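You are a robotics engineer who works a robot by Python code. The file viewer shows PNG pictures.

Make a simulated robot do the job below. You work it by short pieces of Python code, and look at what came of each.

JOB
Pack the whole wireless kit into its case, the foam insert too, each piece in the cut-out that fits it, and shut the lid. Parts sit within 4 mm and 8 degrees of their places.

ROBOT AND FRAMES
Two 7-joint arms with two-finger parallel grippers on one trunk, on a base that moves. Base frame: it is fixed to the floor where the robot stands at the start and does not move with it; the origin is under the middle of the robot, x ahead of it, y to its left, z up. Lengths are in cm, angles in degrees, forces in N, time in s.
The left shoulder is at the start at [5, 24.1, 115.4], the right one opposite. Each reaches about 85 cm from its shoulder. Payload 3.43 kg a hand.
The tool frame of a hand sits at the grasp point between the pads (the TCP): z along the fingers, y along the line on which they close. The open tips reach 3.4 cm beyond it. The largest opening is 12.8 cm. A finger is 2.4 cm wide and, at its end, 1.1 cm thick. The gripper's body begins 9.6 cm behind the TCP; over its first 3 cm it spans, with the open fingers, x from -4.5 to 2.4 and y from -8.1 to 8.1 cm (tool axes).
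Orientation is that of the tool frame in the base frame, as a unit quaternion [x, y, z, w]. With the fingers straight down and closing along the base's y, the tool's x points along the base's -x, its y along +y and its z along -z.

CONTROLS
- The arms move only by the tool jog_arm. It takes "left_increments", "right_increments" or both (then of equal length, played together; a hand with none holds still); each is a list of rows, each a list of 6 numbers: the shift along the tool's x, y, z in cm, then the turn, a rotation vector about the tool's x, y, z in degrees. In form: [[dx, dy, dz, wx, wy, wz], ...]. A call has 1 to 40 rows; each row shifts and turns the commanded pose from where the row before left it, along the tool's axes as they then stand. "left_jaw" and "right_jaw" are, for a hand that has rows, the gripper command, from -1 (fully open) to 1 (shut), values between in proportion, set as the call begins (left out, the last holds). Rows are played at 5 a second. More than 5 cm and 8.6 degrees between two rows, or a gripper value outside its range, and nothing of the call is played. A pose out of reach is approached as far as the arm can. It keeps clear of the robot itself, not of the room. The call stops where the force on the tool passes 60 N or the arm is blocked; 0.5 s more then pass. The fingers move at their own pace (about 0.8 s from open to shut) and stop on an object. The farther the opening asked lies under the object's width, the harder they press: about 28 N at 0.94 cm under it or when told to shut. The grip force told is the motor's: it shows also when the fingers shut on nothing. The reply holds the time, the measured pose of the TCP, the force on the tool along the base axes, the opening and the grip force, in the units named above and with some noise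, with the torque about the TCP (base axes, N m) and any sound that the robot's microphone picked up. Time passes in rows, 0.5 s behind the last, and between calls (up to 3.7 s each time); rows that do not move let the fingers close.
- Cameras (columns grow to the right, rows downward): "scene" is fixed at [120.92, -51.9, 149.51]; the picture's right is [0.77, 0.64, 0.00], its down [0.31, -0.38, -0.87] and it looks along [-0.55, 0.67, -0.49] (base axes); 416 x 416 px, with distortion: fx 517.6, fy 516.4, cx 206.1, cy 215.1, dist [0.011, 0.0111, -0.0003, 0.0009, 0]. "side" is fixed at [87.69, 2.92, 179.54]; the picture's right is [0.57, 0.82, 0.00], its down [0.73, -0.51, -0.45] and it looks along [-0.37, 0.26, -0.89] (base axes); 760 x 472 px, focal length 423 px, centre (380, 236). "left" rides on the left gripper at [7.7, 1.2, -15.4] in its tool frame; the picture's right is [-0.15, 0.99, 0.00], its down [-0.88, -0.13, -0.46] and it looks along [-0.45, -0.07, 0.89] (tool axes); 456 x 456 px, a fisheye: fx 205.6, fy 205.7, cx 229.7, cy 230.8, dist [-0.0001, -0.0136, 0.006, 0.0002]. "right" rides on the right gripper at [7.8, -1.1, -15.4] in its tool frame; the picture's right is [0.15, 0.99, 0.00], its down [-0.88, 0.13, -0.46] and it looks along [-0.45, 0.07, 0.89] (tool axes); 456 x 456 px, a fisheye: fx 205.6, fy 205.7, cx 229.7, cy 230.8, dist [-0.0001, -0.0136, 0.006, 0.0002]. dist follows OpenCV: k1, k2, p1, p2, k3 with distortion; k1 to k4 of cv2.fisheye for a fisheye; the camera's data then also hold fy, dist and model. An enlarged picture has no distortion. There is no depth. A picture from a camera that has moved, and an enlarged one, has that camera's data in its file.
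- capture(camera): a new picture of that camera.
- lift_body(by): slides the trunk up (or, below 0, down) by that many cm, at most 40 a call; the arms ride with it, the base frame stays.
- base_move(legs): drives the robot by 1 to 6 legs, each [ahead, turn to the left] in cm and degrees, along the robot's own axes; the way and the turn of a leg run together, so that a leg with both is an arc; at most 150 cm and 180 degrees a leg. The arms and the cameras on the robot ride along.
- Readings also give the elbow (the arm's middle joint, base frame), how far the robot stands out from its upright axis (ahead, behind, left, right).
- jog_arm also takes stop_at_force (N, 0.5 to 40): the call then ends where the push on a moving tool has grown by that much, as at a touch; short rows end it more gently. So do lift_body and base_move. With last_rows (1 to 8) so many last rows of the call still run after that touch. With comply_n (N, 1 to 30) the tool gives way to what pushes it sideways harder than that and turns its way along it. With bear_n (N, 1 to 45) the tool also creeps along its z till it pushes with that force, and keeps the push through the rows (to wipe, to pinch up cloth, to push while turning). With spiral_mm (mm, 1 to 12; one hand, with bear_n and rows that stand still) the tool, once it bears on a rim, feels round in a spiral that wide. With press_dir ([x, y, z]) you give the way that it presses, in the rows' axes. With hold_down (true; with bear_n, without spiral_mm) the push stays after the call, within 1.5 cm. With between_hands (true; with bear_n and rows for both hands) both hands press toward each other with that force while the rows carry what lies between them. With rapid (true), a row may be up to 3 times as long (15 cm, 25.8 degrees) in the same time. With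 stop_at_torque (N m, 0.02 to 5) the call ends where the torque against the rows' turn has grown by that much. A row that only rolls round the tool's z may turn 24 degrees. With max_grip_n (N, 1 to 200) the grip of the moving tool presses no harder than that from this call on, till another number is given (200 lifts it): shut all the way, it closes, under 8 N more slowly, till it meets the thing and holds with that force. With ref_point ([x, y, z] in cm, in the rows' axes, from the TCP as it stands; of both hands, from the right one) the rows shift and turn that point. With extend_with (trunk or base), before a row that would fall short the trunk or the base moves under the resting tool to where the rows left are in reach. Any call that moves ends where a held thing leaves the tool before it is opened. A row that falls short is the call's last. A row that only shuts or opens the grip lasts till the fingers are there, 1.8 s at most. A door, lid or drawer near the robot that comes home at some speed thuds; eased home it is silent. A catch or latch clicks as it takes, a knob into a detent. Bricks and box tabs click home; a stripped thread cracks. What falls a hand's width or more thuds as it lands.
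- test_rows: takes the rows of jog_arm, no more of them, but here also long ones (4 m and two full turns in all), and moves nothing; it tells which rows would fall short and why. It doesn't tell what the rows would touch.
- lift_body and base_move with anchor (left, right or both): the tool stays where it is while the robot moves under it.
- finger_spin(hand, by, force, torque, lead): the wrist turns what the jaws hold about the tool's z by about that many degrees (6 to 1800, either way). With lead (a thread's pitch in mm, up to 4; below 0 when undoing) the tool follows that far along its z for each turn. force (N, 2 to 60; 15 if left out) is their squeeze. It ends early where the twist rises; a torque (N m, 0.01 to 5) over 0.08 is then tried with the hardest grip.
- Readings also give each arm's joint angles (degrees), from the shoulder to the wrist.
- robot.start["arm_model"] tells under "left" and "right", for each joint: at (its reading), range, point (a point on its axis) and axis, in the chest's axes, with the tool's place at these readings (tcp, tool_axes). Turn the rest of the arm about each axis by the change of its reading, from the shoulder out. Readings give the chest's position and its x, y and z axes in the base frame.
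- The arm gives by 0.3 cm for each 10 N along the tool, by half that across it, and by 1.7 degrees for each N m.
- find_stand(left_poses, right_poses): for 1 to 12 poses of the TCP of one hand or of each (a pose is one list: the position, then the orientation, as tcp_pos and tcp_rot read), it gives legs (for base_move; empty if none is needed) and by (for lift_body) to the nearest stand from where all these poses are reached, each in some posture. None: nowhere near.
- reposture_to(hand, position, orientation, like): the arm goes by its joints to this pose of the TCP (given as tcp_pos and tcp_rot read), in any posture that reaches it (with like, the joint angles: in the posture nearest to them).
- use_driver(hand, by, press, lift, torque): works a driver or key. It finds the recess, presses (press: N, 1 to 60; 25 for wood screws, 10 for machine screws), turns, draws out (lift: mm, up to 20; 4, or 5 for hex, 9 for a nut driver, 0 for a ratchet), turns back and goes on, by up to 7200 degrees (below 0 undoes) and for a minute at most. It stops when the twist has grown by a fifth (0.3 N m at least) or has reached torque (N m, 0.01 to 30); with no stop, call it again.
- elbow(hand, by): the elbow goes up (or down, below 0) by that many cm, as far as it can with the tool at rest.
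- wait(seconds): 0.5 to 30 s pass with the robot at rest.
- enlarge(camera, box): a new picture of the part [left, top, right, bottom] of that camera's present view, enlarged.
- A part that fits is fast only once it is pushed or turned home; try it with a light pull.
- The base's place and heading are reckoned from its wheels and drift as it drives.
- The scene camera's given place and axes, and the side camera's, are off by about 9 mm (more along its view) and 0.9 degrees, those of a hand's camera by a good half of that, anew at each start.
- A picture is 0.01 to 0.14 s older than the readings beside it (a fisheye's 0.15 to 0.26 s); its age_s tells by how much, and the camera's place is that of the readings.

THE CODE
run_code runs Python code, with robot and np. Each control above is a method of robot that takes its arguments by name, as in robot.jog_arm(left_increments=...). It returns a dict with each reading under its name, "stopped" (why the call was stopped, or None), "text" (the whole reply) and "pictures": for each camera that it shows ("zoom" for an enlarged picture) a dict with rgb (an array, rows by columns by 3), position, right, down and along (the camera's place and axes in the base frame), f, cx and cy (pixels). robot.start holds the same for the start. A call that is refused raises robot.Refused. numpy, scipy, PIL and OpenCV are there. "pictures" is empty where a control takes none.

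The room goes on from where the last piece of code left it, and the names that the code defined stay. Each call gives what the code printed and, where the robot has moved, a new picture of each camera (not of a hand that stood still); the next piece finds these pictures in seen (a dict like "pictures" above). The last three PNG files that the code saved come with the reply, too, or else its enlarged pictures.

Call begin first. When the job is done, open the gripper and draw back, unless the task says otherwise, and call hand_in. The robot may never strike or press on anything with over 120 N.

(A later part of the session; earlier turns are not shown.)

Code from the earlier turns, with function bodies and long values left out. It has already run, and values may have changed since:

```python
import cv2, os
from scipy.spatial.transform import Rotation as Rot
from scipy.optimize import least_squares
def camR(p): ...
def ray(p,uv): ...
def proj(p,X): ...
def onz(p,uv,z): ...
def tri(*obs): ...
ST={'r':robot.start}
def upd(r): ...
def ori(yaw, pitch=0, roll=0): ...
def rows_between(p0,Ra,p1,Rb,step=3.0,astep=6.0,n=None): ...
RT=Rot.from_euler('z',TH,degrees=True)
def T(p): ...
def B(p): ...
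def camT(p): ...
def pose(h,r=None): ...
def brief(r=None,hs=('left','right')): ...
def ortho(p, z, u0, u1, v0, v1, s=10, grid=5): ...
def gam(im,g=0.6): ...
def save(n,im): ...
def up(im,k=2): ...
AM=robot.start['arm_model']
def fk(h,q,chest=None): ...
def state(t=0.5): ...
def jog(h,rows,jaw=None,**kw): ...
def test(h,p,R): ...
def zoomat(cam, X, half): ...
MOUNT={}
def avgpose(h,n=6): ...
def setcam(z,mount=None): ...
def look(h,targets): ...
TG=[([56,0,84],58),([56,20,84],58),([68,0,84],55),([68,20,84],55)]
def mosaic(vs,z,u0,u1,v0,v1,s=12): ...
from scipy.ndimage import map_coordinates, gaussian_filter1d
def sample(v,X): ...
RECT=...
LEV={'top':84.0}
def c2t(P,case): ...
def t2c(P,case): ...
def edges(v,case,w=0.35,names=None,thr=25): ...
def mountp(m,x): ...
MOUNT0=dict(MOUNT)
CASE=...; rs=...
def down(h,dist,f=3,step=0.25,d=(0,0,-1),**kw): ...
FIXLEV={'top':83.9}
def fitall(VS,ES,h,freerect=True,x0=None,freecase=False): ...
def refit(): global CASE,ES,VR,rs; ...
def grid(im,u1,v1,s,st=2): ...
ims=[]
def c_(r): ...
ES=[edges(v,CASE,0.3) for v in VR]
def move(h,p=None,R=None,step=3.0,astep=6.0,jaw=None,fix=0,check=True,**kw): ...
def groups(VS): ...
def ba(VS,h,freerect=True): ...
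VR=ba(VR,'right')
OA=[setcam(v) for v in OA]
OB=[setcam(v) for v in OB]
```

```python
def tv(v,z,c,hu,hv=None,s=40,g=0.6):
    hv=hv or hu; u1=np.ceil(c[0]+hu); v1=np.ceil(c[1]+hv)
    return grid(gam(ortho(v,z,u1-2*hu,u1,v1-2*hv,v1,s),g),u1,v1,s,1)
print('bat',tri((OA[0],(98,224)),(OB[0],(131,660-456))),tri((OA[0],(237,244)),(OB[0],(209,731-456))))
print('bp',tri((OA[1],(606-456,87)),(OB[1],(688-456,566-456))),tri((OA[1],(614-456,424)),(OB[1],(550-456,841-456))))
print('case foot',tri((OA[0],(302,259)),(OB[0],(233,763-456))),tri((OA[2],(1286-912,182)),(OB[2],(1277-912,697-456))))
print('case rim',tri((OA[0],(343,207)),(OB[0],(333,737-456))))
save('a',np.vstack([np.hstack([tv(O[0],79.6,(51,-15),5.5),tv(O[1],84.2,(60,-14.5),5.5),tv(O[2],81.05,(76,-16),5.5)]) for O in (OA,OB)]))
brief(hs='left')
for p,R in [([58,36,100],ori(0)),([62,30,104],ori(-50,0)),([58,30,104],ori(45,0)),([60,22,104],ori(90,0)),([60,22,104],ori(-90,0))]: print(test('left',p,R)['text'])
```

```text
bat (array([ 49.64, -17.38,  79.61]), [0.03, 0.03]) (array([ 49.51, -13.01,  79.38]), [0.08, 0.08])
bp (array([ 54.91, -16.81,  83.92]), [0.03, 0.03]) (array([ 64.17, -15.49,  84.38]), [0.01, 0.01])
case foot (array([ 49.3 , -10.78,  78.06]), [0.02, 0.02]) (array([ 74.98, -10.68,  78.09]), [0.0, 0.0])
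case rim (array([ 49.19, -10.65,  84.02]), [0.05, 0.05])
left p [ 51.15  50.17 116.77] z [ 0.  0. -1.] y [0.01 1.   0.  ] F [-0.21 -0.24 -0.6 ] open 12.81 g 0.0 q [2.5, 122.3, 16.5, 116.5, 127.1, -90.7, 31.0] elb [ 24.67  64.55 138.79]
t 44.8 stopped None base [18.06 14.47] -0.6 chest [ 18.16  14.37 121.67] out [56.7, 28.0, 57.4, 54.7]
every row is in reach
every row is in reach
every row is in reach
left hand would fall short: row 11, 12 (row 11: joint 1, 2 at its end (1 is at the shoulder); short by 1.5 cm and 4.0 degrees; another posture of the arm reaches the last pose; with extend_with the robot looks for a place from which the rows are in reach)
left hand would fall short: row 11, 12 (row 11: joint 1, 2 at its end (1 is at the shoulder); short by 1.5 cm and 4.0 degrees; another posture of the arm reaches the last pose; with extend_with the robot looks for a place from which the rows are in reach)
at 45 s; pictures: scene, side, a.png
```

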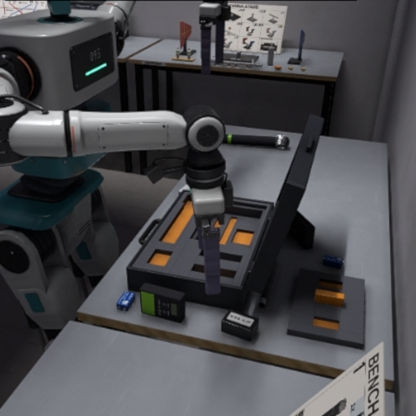

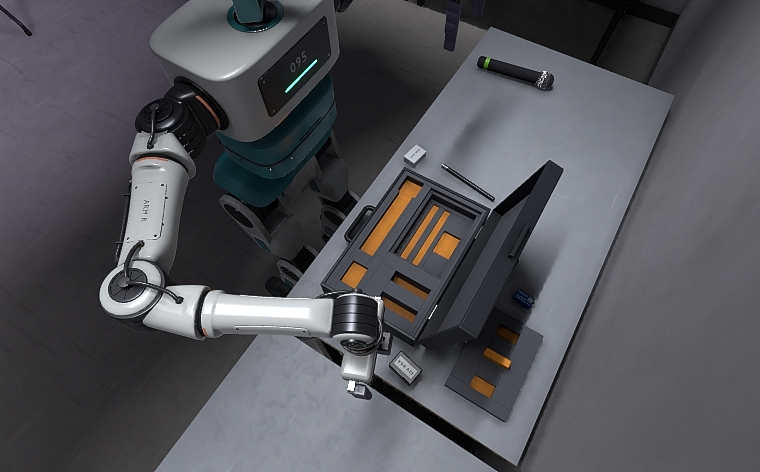

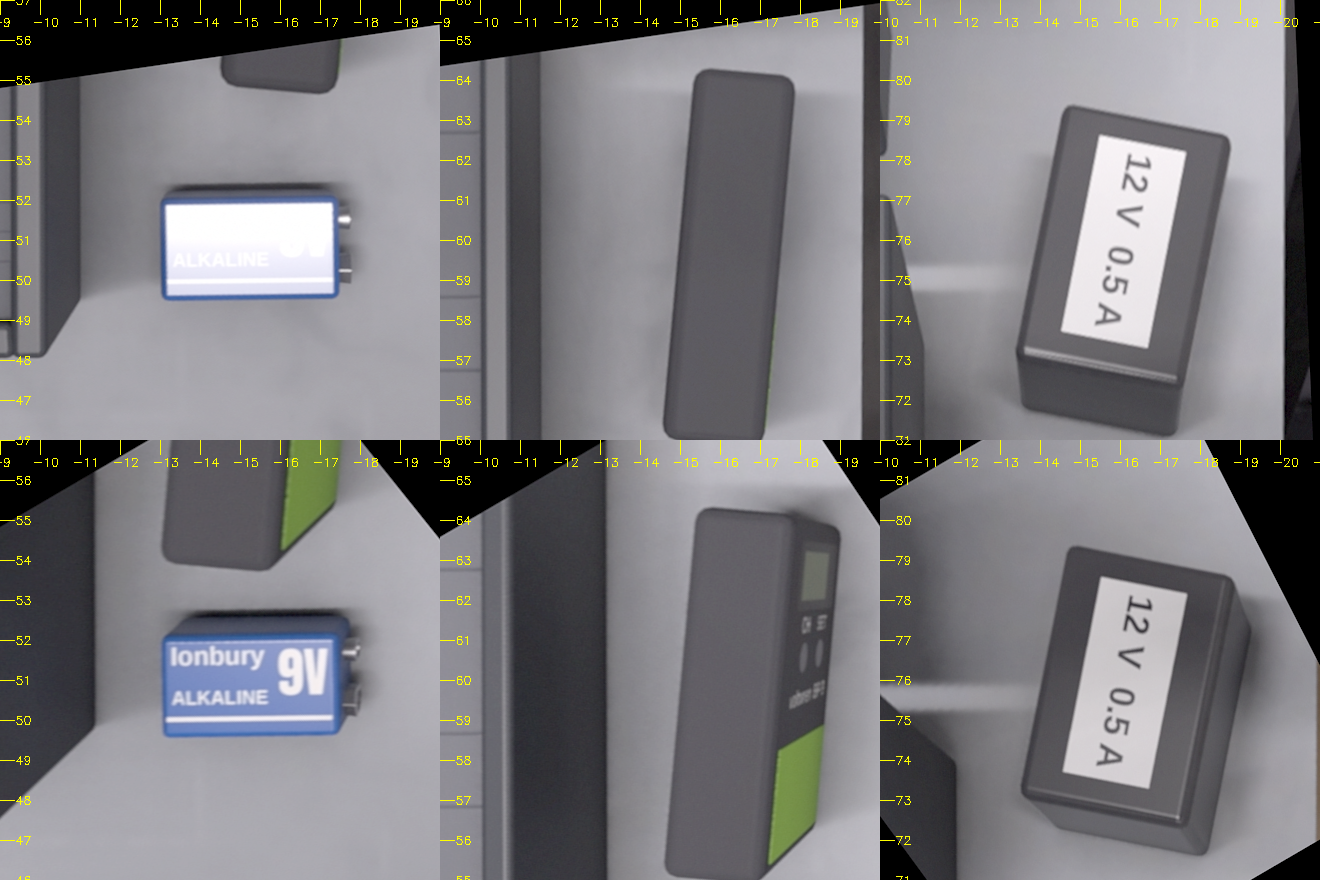

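```python
def _rod(a,t):
    K=np.array([[0,-a[2],a[1]],[a[2],0,-a[0]],[-a[1],a[0],0]]); return np.eye(3)+np.sin(t)*K+(1-np.cos(t))*K@K
AX={h:np.array(AM[h]['axis'])/np.linalg.norm(AM[h]['axis'],axis=1)[:,None] for h in AM}; PT={h:np.array(AM[h]['point']) for h in AM}
TA={h:Rot.from_matrix(np.array(AM[h]['tool_axes']).T).as_matrix() for h in AM}
def fkc(h,q):
    R=np.eye(3);t=np.zeros(3);pts=[];ax=[]
    for i in range(7):
        a=AX[h][i];p=PT[h][i];pts.append(R@p+t);ax.append(R@a)
        Ri=_rod(a,np.radians(q[i]-AM[h]['at'][i])); t=R@(p-Ri@p)+t;R=R@Ri
    return R@np.array(AM[h]['tcp'])+t,R@TA[h],np.array(pts),np.array(ax)
def chest():
    r=ST['r']; return T(r['chest position']),RT.inv()*Rot.from_matrix(np.array(r['chest axes']).T)
def ik(h,p,R,q0,ch=None,w=0.002):
    cp,cR=chest() if ch is None else (np.array(ch,float),Rot.identity())
    pc=cR.inv().apply(np.array(p,float)-cp); Rc=(cR.inv()*R).as_matrix(); rg=np.array(AM[h]['range']); q0=np.clip(np.array(q0,float),rg[:,0]+2.1,rg[:,1]-2.1)
    def f(q):
        P,Rt,_,_=fkc(h,q); return np.r_[P-pc,np.degrees(Rot.from_matrix(Rt@Rc.T).as_rotvec())*0.5,w*(q-q0)]
    s=least_squares(f,q0,bounds=(rg[:,0]+2,rg[:,1]-2))
    pts=cR.apply(fkc(h,s.x)[2])+cp
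    return s.x,float(np.linalg.norm(s.fun[:6])),pts[3],pts[5]
def repost(h,p,R,like=None):
    a=dict(hand=h,position=[float(x) for x in B(p)],orientation=[float(x) for x in (RT*R).as_quat()])
    if like is not None: a['like']=[float(x) for x in like]
    return upd(robot.reposture_to(**a))
move('right',[55,-22,104],ori(0)); brief(hs='right')
for q0 in ([100,50,-110,110,-90,75,-110],[100,50,-110,110,90,-75,70],ST['r']['left_joint angles']):
    for p,R in [([55,46,108],ori(0)),([58,36,100],ori(0)),([62,16,84],ori(90)),([62,16,84],ori(-90))]:
        print(ik('left',p,R,q0))
```

```text
right p [ 55.03 -22.06 104.12] z [ 0. -0. -1.] y [-0.  1. -0.] F [ 0.11  1.26 -0.1 ] open 12.81 g 0.1 q [100.9, 77.6, -90.0, 117.9, -83.1, 98.3, -139.8] elb [ 31.23 -39.89 123.04]
t 46.5 stopped None base [18.05 14.47] -0.6 chest [ 18.17  14.37 121.67] out [42.0, 28.0, 57.4, 60.2]
(array([ 116.15,   71.43,  -99.94,  119.88,  -75.39,   98.77, -130.75]), 0.0004844132314588642, array([ 34.21,  67.13, 126.53]), array([ 54.99,  46.  , 131.6 ]))
(array([ 106.81,   52.85, -106.13,  118.13,  -82.31,   83.01, -116.22]), 0.00016234950554018033, array([ 43.03,  61.87, 126.99]), array([ 57.99,  36.  , 123.6 ]))
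(array([  83.28,   12.65, -107.18,   87.4 ,  -96.07,   71.17,  -12.85]), 0.0013637593592441938, array([ 53.74,  43.18, 117.48]), array([ 62. ,  16. , 107.6]))
(array([ 105.03,    0.84, -135.89,   99.82,  -90.  ,   43.  , -170.  ]), 5.000204947918864, array([ 53.65,  37.31, 128.32]), array([ 56.34,  16.44, 106.84]))
(array([116.15,  71.41, -99.94, 119.84, 104.61, -98.78,  49.23]), 0.0004843454390880992, array([ 34.22,  67.13, 126.53]), array([ 55. ,  46. , 131.6]))
(array([ 106.81,   52.83, -106.13,  118.09,   97.7 ,  -83.02,   63.76]), 0.0001623801562732903, array([ 43.04,  61.86, 126.99]), array([ 58. ,  36. , 123.6]))
(array([  83.28,   12.63, -107.18,   87.36,   83.96,  -71.18,  167.12]), 0.0013634355733852888, array([ 53.75,  43.16, 117.49]), array([ 62. ,  16. , 107.6]))
(array([  86.04,   11.71, -110.83,   87.36,   86.85,  -68.25,  -12.63]), 0.0016112103215388945, array([ 53.97,  42.71, 118.83]), array([ 62. ,  16. , 107.6]))
(array([-17.25, 128.39,  20.09, 119.85, 122.02, -71.72,  37.67]), 0.0004021788370478268, array([ 31.15,  62.27, 140.01]), array([ 55. ,  46. , 131.6]))
(array([-41.18, 145.  ,  32.39, 118.1 , 118.58, -54.77,  53.97]), 0.0009553455631691399, array([ 41.84,  55.22, 140.13]), array([ 58. ,  36. , 123.6]))
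(array([-64.  , 145.  ,  44.5 , 119.45,  94.14, -40.11, 165.56]), 15.265092565299945, array([ 47.61,  54.91, 131.87]), array([ 56.15,  31.84, 114.59]))
(array([-64.  , 145.  ,  44.5 , 119.45,  94.13, -40.11, -14.42]), 15.263778028940473, array([ 47.61,  54.91, 131.87]), array([ 56.15,  31.84, 114.59]))
at 46 s; pictures: scene, right, side
```

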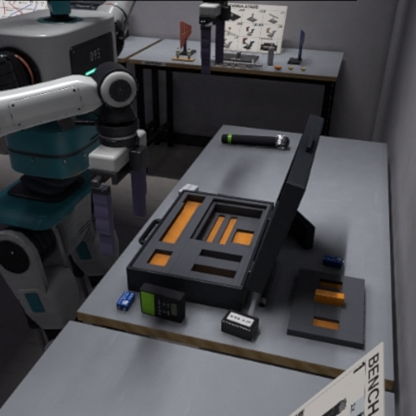

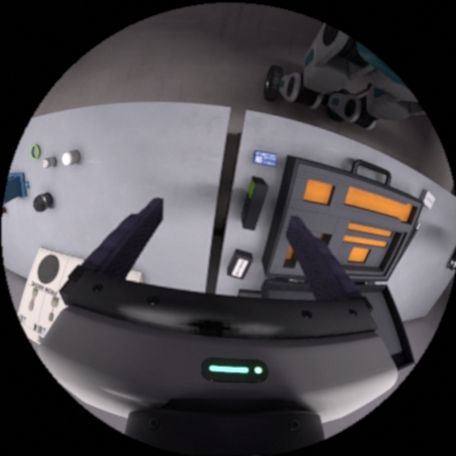

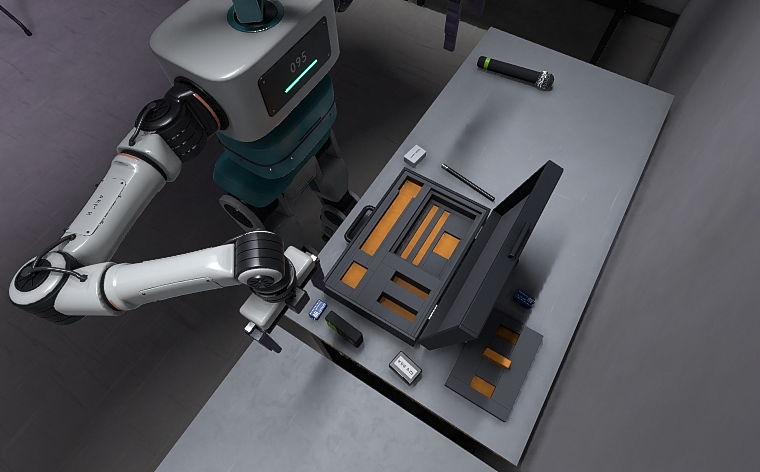

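```python
q,e,el,w=ik('left',[51,50,116],ori(0),[116,71,-100,120,104,-98,49]); print(q,e,el)
r=repost('left',[51,50,116],ori(0),q); brief(hs='left')
```

```text
[ 129.76   77.03  -97.51  117.8   113.58 -113.     45.44] 0.0005156111449047522 [ 30.53  68.16 127.15]
left p [ 50.94  49.98 116.05] z [ 0. -0. -1.] y [-0.  1. -0.] F [ 0.03  0.32 -1.3 ] open 12.81 g 0.1 q [135.3, 77.1, -104.5, 118.2, 113.9, -111.0, 44.7] elb [ 30.13  68.04 127.98]
t 51.5 stopped None base [18.06 14.46] -0.6 chest [ 18.06  14.46 122.11] out [42.1, 28.0, 60.4, 60.2]
at 51 s; pictures: scene, left, side
```

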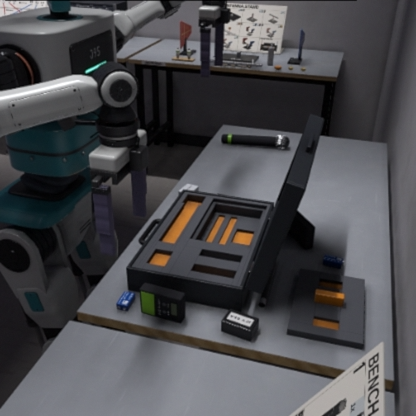

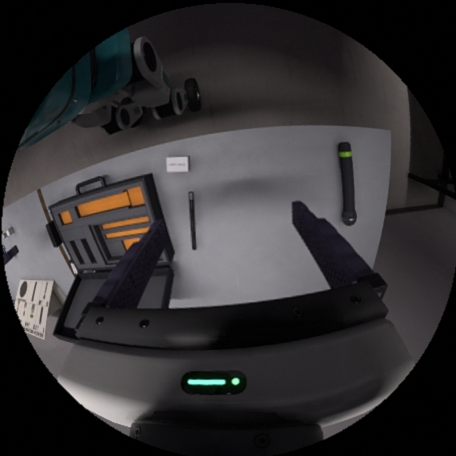

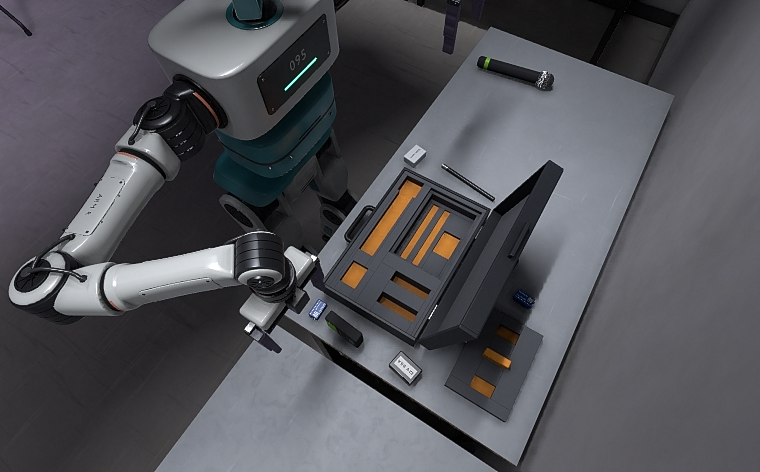

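```python
VL=[]
for p,R in [([60,24,100],ori(0)),([61,14,97],ori(-60,0)),([60,14,102],ori(-110,0)),([60,16,102],ori(-20,12)),([61,18,99],ori(70,0))]:
    move('left',p,R); brief(hs='left')
    VL+=look('left',TG)
ms=[gam(mosaic(VL[i:i+4],83.9,44,80,-14,36),0.7) for i in range(0,len(VL),4)]
def drawmodel(im,u1,v1,s,lv='top'):
    im=im.copy()
    for n,(r,l,_) in RECT.items():
        if l!=lv: continue
        c=c2t([[r[0],r[2],0],[r[0],r[3],0],[r[1],r[3],0],[r[1],r[2],0]],CASE)
        cv2.polylines(im,[np.round(np.c_[(v1-c[:,1])*s,(u1-c[:,0])*s]*16).astype(np.int32)],True,(0,255,0),1,cv2.LINE_AA,4)
    return im
ms=[drawmodel(m,80,36,12) for m in ms]
while len(ms)<6: ms.append(ms[0]*0)
save('a',np.vstack([np.hstack(ms[0:2]),np.hstack(ms[2:4]),np.hstack(ms[4:6])]))
```

```text
left p [60.07 24.15 99.78] z [-0.    0.01 -1.  ] y [-0.    1.    0.01] F [-0.68  0.19  0.8 ] open 12.81 g 0.1 q [110.2, 28.2, -110.3, 106.7, 104.4, -75.9, 73.9] elb [ 50.17  51.15 130.49]
t 54.2 stopped None base [18.06 14.46] -0.6 chest [ 18.14  14.5  121.36] out [46.4, 28.0, 43.6, 60.2]
left p [61.01 13.81 97.1 ] z [-0.01 -0.01 -1.  ] y [ 0.86  0.5  -0.01] F [-0.14  0.17  0.1 ] open 12.81 g 0.1 q [101.8, 11.0, -105.4, 92.4, 101.7, -76.4, 18.9] elb [ 53.56  42.44 127.22]
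t 57.3 stopped None base [18.05 14.47] -0.6 chest [ 18.13  14.49 121.34] out [50.6, 28.0, 34.1, 60.2]
left p [ 59.92  14.   101.9 ] z [ 0.  0. -1.] y [ 0.94 -0.35  0.  ] F [ 0.04  0.09 -0.4 ] open 12.81 g 0.1 q [103.6, 12.5, -98.4, 94.6, 102.7, -84.0, -29.6] elb [ 53.09  43.1  128.4 ]
t 60.0 stopped None base [18.06 14.46] -0.6 chest [ 18.15  14.49 121.35] out [49.9, 28.0, 34.4, 60.2]
left p [ 60.02  16.01 102.02] z [ 0.2  -0.07 -0.98] y [0.34 0.94 0.  ] F [0.58 0.08 0.  ] open 12.81 g 0.1 q [111.1, 19.5, -105.1, 110.0, 94.4, -71.8, 69.8] elb [ 51.18  47.03 131.71]
t 64.1 stopped None base [18.06 14.46] -0.6 chest [ 18.03  14.36 121.26] out [46.1, 28.0, 38.6, 60.2]
left p [60.88 18.08 99.06] z [-0.  0. -1.] y [-0.94  0.34  0.  ] F [-0.72  0.09 -0.8 ] open 12.81 g 0.0 q [109.1, 17.0, -110.6, 98.3, 106.9, -73.5, 146.0] elb [ 51.99  45.29 130.46]
t 68.1 stopped None base [18.06 14.46] -0.6 chest [ 18.08  14.44 121.4 ] out [50.9, 28.0, 37.6, 60.2]
at 69 s; pictures: scene, left, side, a.png
```

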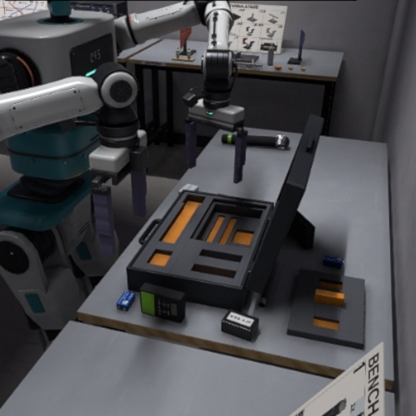

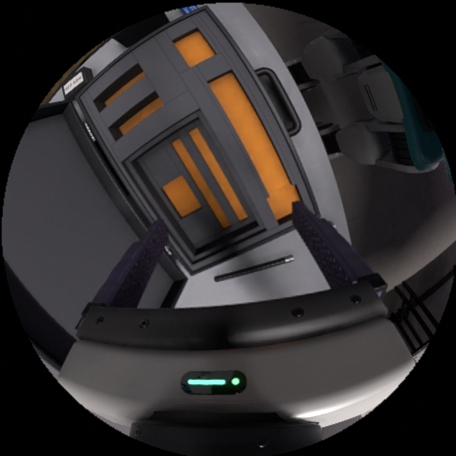

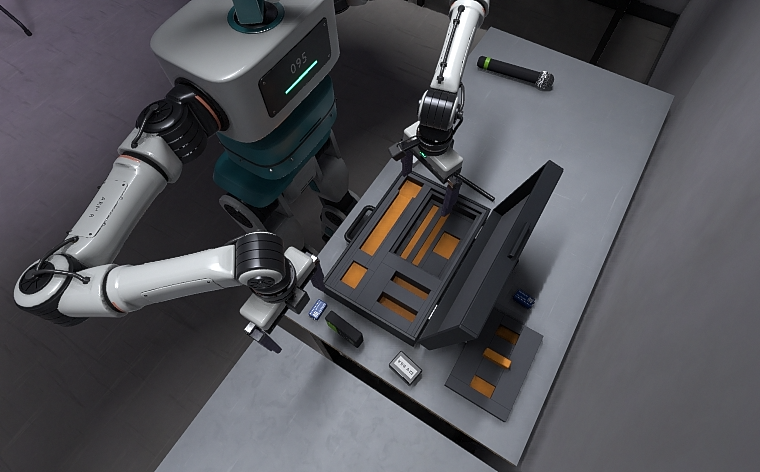

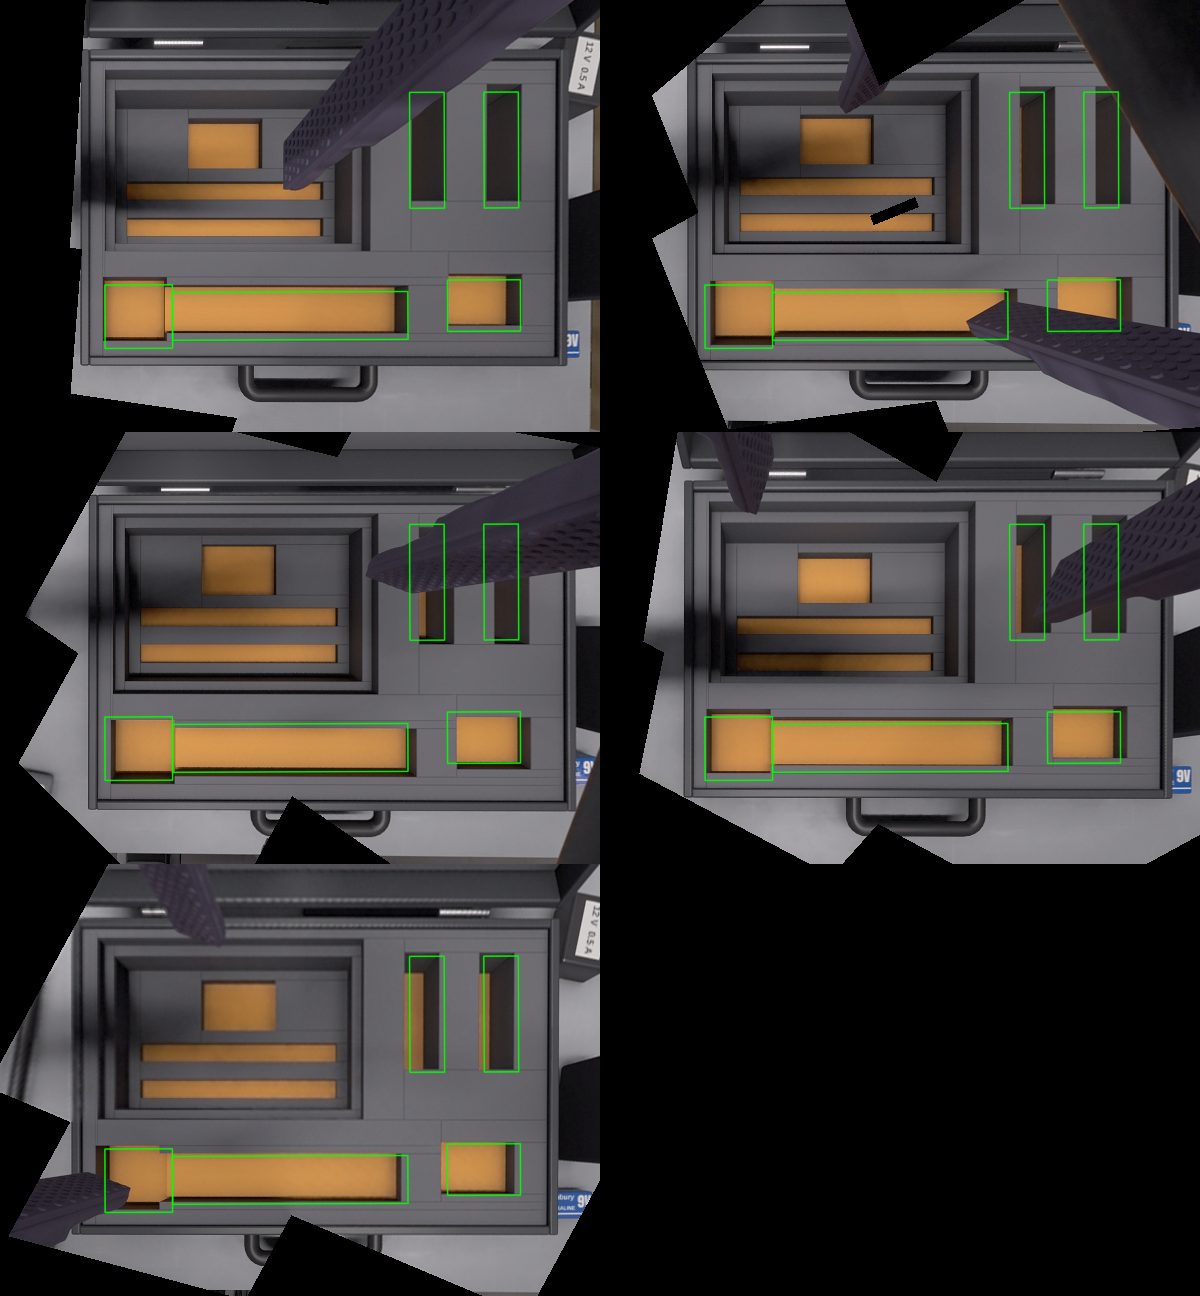

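```python
pk=[[(448,274),(103,277),(445,201)],[(458,277),(112,279),(455,204)],[(457,284),(113,285),(454,212)],[(453,274),(107,277),(452,201)],[(441,278),(96,282),(439,205)]]
tru=c2t([[RECT['A'][0][1],RECT['A'][0][3],83.9],[RECT['mich'][0][1],RECT['mich'][0][3],83.9],[RECT['bp1'][0][0],RECT['bp1'][0][2],83.9]],CASE)
obs=[(VL[4*i],proj(VL[4*i],[[80-y/12,36-x/12,83.9] for x,y in pk[i]])) for i in range(5)]
def f(x):
    m=mountp(MOUNT0['left'],x)
    return np.r_[np.concatenate([(onz(setcam(v,m),uv,83.9)-tru)[:,:2].ravel() for v,uv in obs]),x*0.1]
s=least_squares(f,np.zeros(6)); print(s.x,np.std(s.fun))
MOUNT['left']=mountp(MOUNT0['left'],s.x); VL=[setcam(v) for v in VL]
VL=ba(VL,'left',False); VL=ba(VL,'left',False)
move('left',[60,36,97],ori(0))
LA=look('left',[([48.7,36.4,80],30),([63,33,78.5],55)])
move('left',[74,48,100],ori(-45,5)); brief(hs='left')
LB=look('left',[([48.7,36.4,80],26),([63,33,78.5],45),([88,22,80],55),([60,81,80],60)])
save('a',np.vstack([np.hstack([gam(v['rgb'],0.6) for v in LA+[LB[3]]]),np.hstack([gam(v['rgb'],0.6) for v in LB[:3]])]))
```

```text
[ 0.33  0.01  0.15  0.05  0.56 -0.3 ] 0.08444810565477527
mount [ 0.48 -0.11  0.21 -0.15  0.3  -0.27] yaw 0.2313515644053474 {'top': 83.9, 'floor': np.float64(79.89973577186433)} med 0.1724689545239295
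[[-0.01 -0.09  0.02  0.11 -0.07 -0.04]
 [-0.01  0.01 -0.09  0.02 -0.03  0.07]
 [ 0.04 -0.05  0.08 -0.01  0.18  0.01]
 [ 0.    0.03  0.02 -0.04 -0.01 -0.05]
 [-0.01 -0.02 -0.04 -0.08 -0.07 -0.01]]
mount [ 0.48 -0.12  0.21 -0.16  0.3  -0.27] yaw 0.2313515644053474 {'top': 83.9, 'floor': np.float64(79.89973577186433)} med 0.17505804324798663
[[-0.01 -0.09  0.02  0.11 -0.06 -0.04]
 [-0.01  0.01 -0.09  0.01 -0.03  0.07]
 [ 0.04 -0.05  0.08 -0.01  0.18  0.02]
 [ 0.01  0.03  0.02 -0.04 -0.   -0.05]
 [-0.01 -0.02 -0.04 -0.09 -0.08 -0.01]]
left p [74.06 48.14 99.93] z [ 0.06 -0.06 -1.  ] y [ 0.71  0.71 -0.  ] F [ 1.31 -0.24 -0.5 ] open 12.81 g 0.0 q [103.6, 49.0, -108.7, 75.7, 102.6, -79.7, -20.2] elb [ 44.63  60.63 126.1 ]
t 73.9 stopped None base [18.05 14.47] -0.6 chest [ 18.16  14.46 121.62] out [62.2, 28.0, 52.9, 60.2]
at 74 s; pictures: scene, left, side, a.png
```

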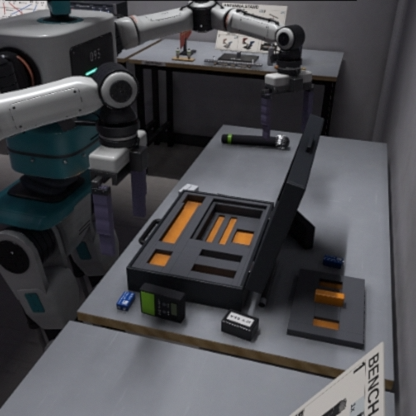

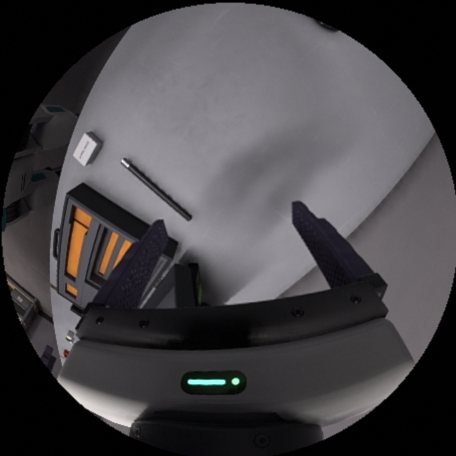

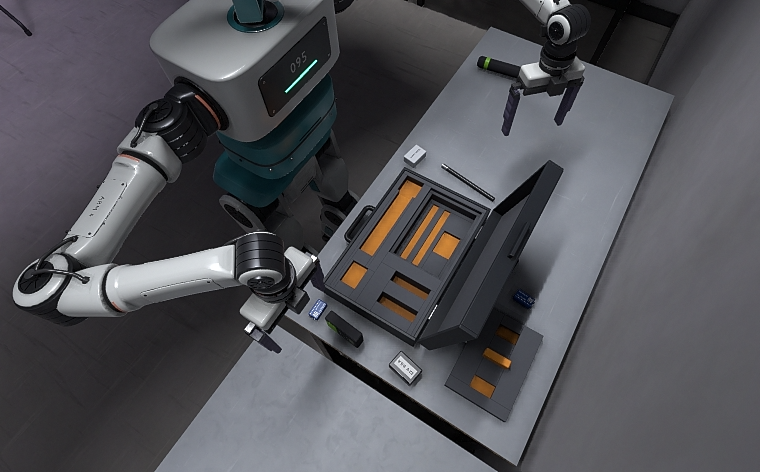

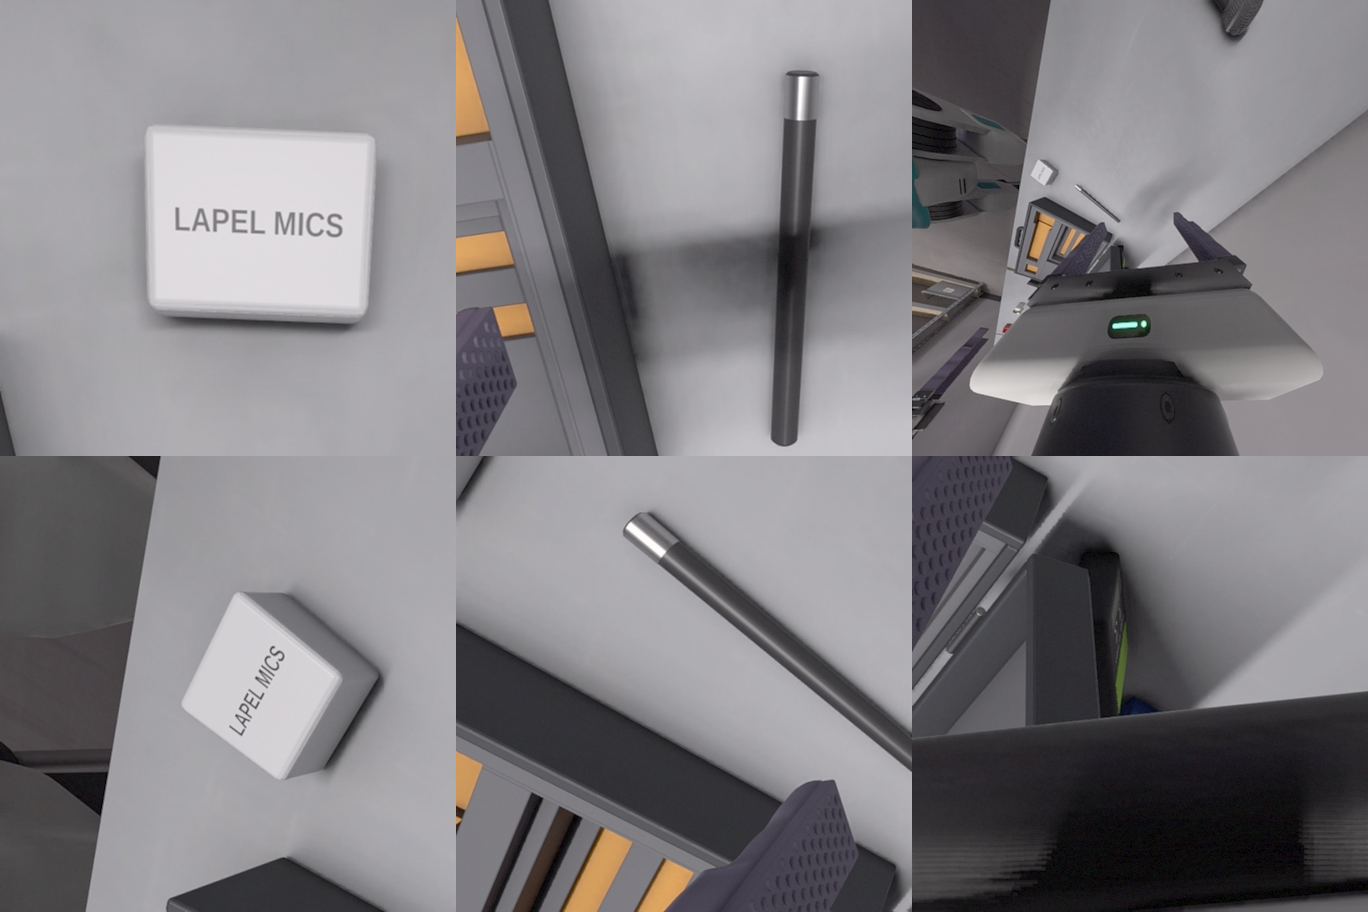

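```python
print('L',tri((LA[0],(176,230)),(LB[0],(237,735-456))),'S',tri((LA[0],(341,226)),(LB[0],(280,648-456))))
save('a',np.vstack([np.hstack([tv(O[0],80.9,(48.7,36),5,s=40),cv2.resize(tv(O[1],78.5,(63,33),10,s=20),(400,400))]) for O in (LA,LB)]))
for p,R in [([84,44,97],ori(-80,20,15)),([82,44,97],ori(-80,20,15)),([80,44,97],ori(-70,22,12))]:
    t=test('left',p,R)['text']; print(t)
    if 'every' in t: move('left',p,R); break
brief(hs='left')
LC=look('left',[([85,18,84],70),([78,10,80],30),([82,28,100],70)])
save('b',np.hstack([gam(v['rgb'],0.45) for v in LC]))
```

```text
L (array([47.88, 34.99, 80.54]), [0.06, 0.06]) S (array([48.35, 39.13, 80.22]), [0.05, 0.05])
every row is in reach
left p [83.86 43.94 97.1 ] z [ 0.31 -0.28 -0.91] y [0.94 0.25 0.25] F [-0.46 -0.56  0.8 ] open 12.81 g 0.1 q [90.2, 42.8, -98.0, 60.5, 105.6, -60.6, -63.6] elb [ 47.59  57.79 122.09]
t 76.2 stopped None base [18.05 14.46] -0.6 chest [ 17.95  14.41 122.1 ] out [73.9, 28.0, 49.9, 60.3]
at 77 s; pictures: scene, left, side, a.png, b.png
```

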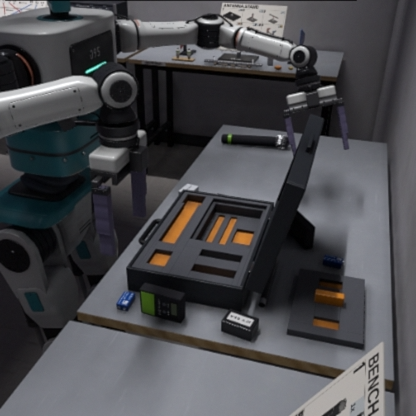

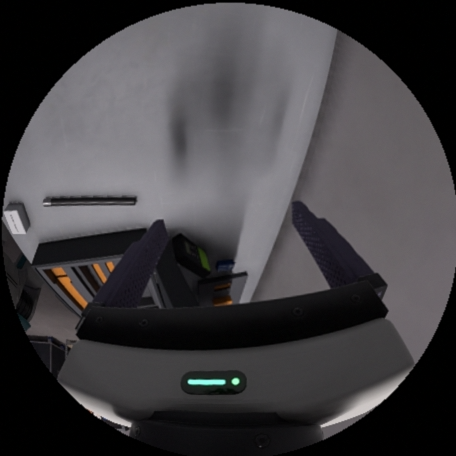

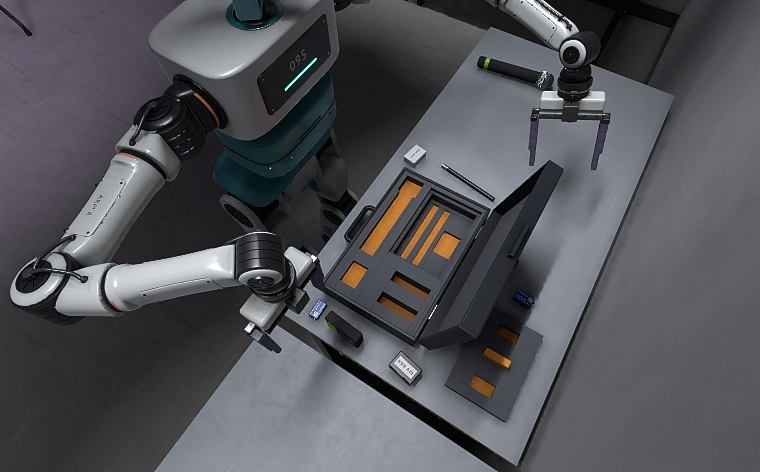

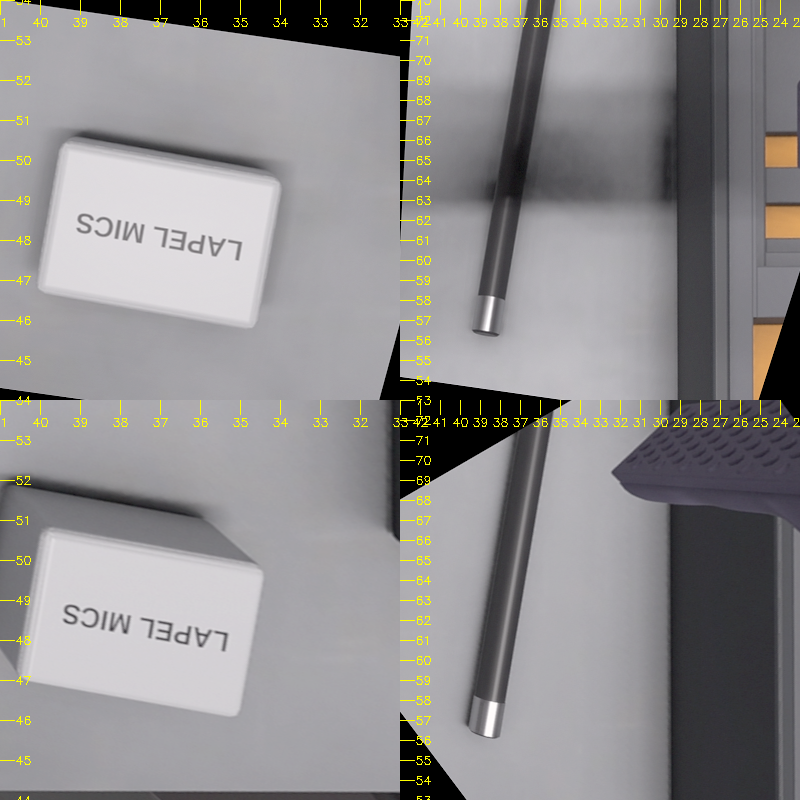

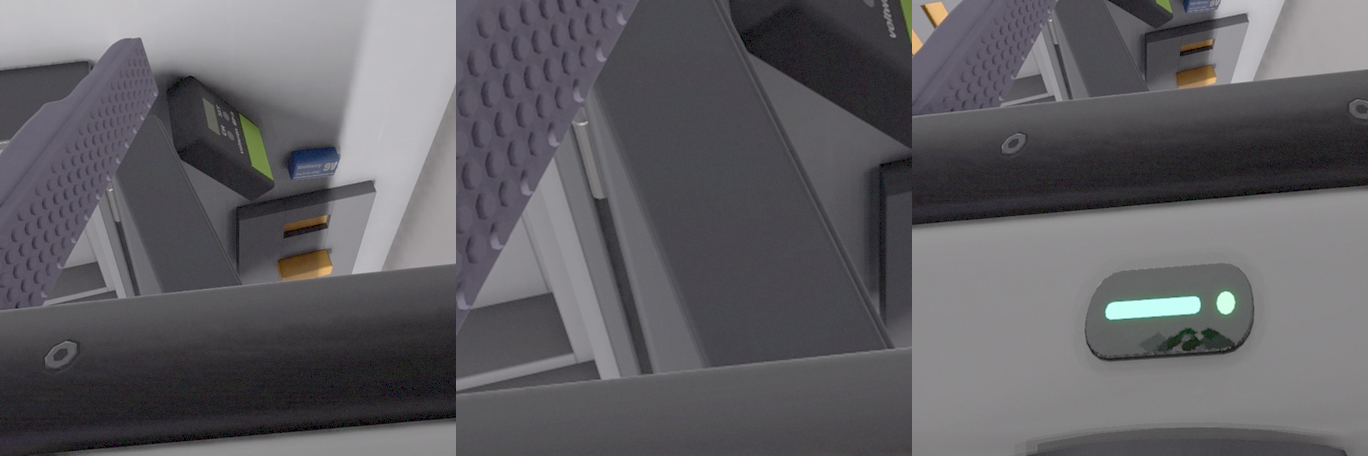

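```python
move('left',[66,46,100],ori(-20))
def depths(VS):
    for n,(r,lv,sides) in RECT.items():
        res=[]
        for v in VS:
            cp=t2c(v['position'],CASE)
            for s in sides:
                ax=0 if s<2 else 1; sg=-1 if s%2==0 else 1
                slope=(r[s]-cp[ax])*sg/(cp[2]-LEV[lv])
                if slope<0.25: continue
                a,b=(r[2],r[3]) if s<2 else (r[0],r[1]); zs=LEV[lv]-np.arange(0,6,0.02)
                X=np.zeros((len(zs),3)); X[:,2]=zs; X[:,ax]=r[s]; X[:,1-ax]=(a+b)/2
                c,ok,uv=sample(v,c2t(X,CASE)); o=c[:,0]-c[:,2]
                if not ok[:200].all() or o.max()<60: continue
                g=gaussian_filter1d(o,3,order=1); j=np.argmax(g); res.append(LEV[lv]-zs[j])
        print(n,np.round(np.median(res),2) if res else None,np.round(sorted(res),1))
depths(VR+VL)
ims=[]
for z in (82.3,81.9):
    ims.append(np.hstack([grid(gam(mosaic(VV,z,57,76,3,29,s=24),0.7),76,29,24) for VV in (VR[8:12],VL[8:12])]))
save('a',np.vstack(ims))
```

```text
A 1.24 [1.1 1.1 1.1 1.1 1.2 1.2 1.2 1.2 1.3 1.3 1.3 1.3 1.4 1.4 1.5]
micb 1.64 [1.  1.3 1.4 1.6 1.6 1.7 1.8 1.9 3.3]
mich 2.12 [1.8 1.9 2.1 2.1 2.1 2.2 2.2 2.7 4.4]
bp1 3.58 [3.2 3.4 3.4 3.4 3.5 3.5 3.5 3.6 3.6 3.6 3.7 3.8 3.9 3.9]
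bp2 3.67 [3.5 3.6 3.6 3.7 3.9 3.9]
B 0.7 [0.1 0.2 0.2 0.5 0.5 0.5 0.6 0.6 0.7 0.7 0.7 0.7 0.7 0.8 0.8 0.8 0.8 0.9 0.9 1.1]
ant1 0.35 [0.1 0.1 0.2 0.2 0.2 0.2 0.2 0.3 0.3 0.3 0.3 0.3 0.3 0.3 0.4 0.4 0.4 0.4 0.4 0.4 0.4 0.4 0.5 0.5 0.5 0.5 0.6 0.7]
ant2 0.3 [0.1 0.1 0.1 0.1 0.1 0.2 0.2 0.2 0.2 0.2 0.2 0.3 0.3 0.3 0.3 0.3 0.3 0.4 0.4 0.4 0.4 0.4 0.4 0.4 0.4 0.4 0.5 0.5 0.5 0.5 0.6 0.6]
at 79 s; pictures: scene, left, side, a.png
```

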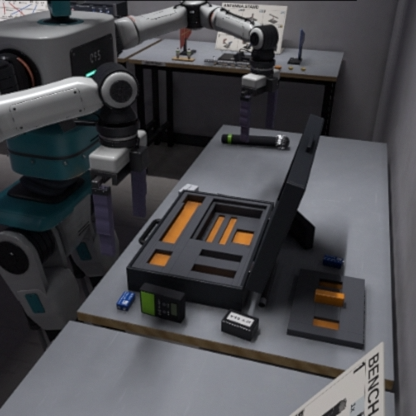

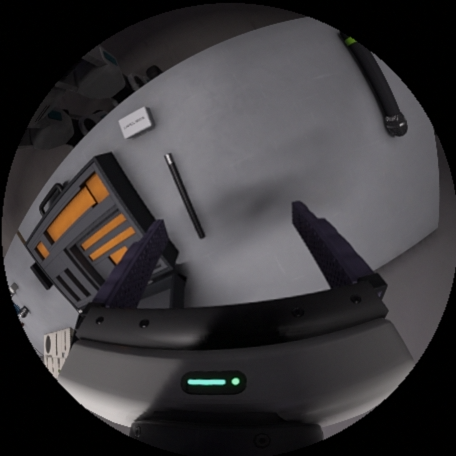

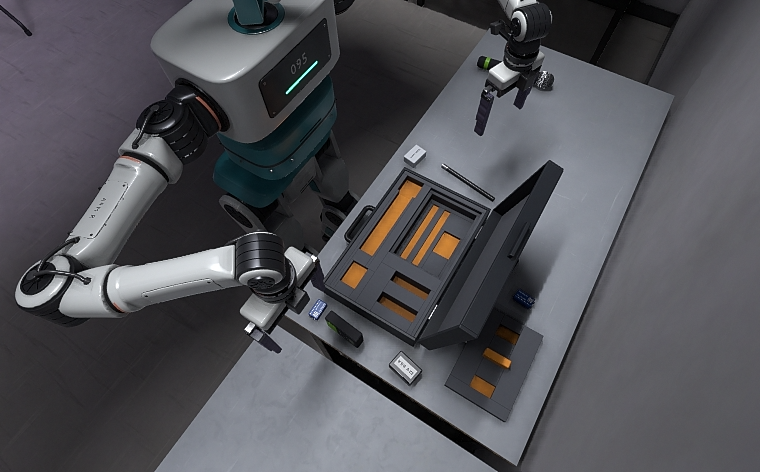

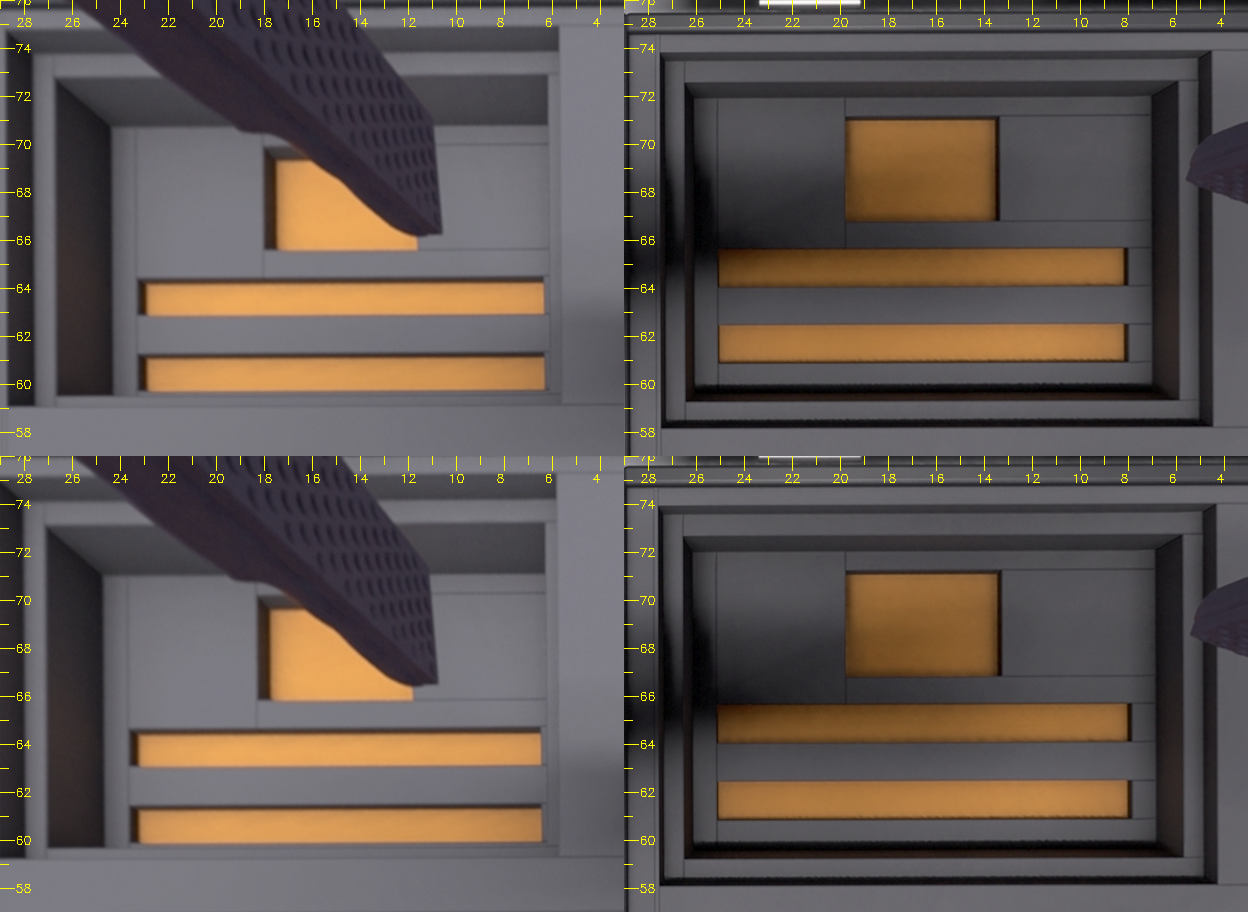

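```python
def jw(o): return float(np.clip(1-o/6.4,-1,1))
Z6=[0.]*6
def grip(h,jaw,n=1,**kw): return jog(h,[Z6]*n,jaw,**kw)
move('left',[56,48,90],ori(0),jaw=1); move('left',[56,48,82.6],ori(0))
r=down('left',2.5,f=3,step=0.15); print(r['stopped'],pose('left')[0])
r=jog('left',[[0,0,0.08,0,0,0],Z6,Z6,Z6]); print(pose('left')[0],T(r['left_wrist_force']))
move('left',[56,48,90],ori(0))
move('left',[48.2,37.0,89],ori(-9.3),jaw=jw(8.0),fix=1); brief(hs='left')
v=look('left',[([48.2,37,80.4],36)])[0]
save('a',tv(v,80.4,(48.2,37),5,s=70))
```

```text
stopped in row 10 (left hand): the force on the tool changed by as much as was asked; the commanded pose now lies on the row's line, as far along as the tool got [56.01 47.93 81.41]
[56.01 47.94 81.4 ] [ 0.2  -2.05  2.6 ]
left p [48.22 36.94 88.96] z [-0.01 -0.   -1.  ] y [ 0.16  0.99 -0.  ] F [-0.6   0.37  0.1 ] open 7.99 g 0.1 q [92.5, 60.5, -115.1, 135.7, 74.4, -73.4, 68.4] elb [ 40.33  64.53 121.49]
t 88.8 stopped None base [18.05 14.46] -0.6 chest [ 18.11  14.34 121.94] out [42.1, 28.0, 56.6, 60.3]
at 89 s; pictures: scene, left, side, a.png
```

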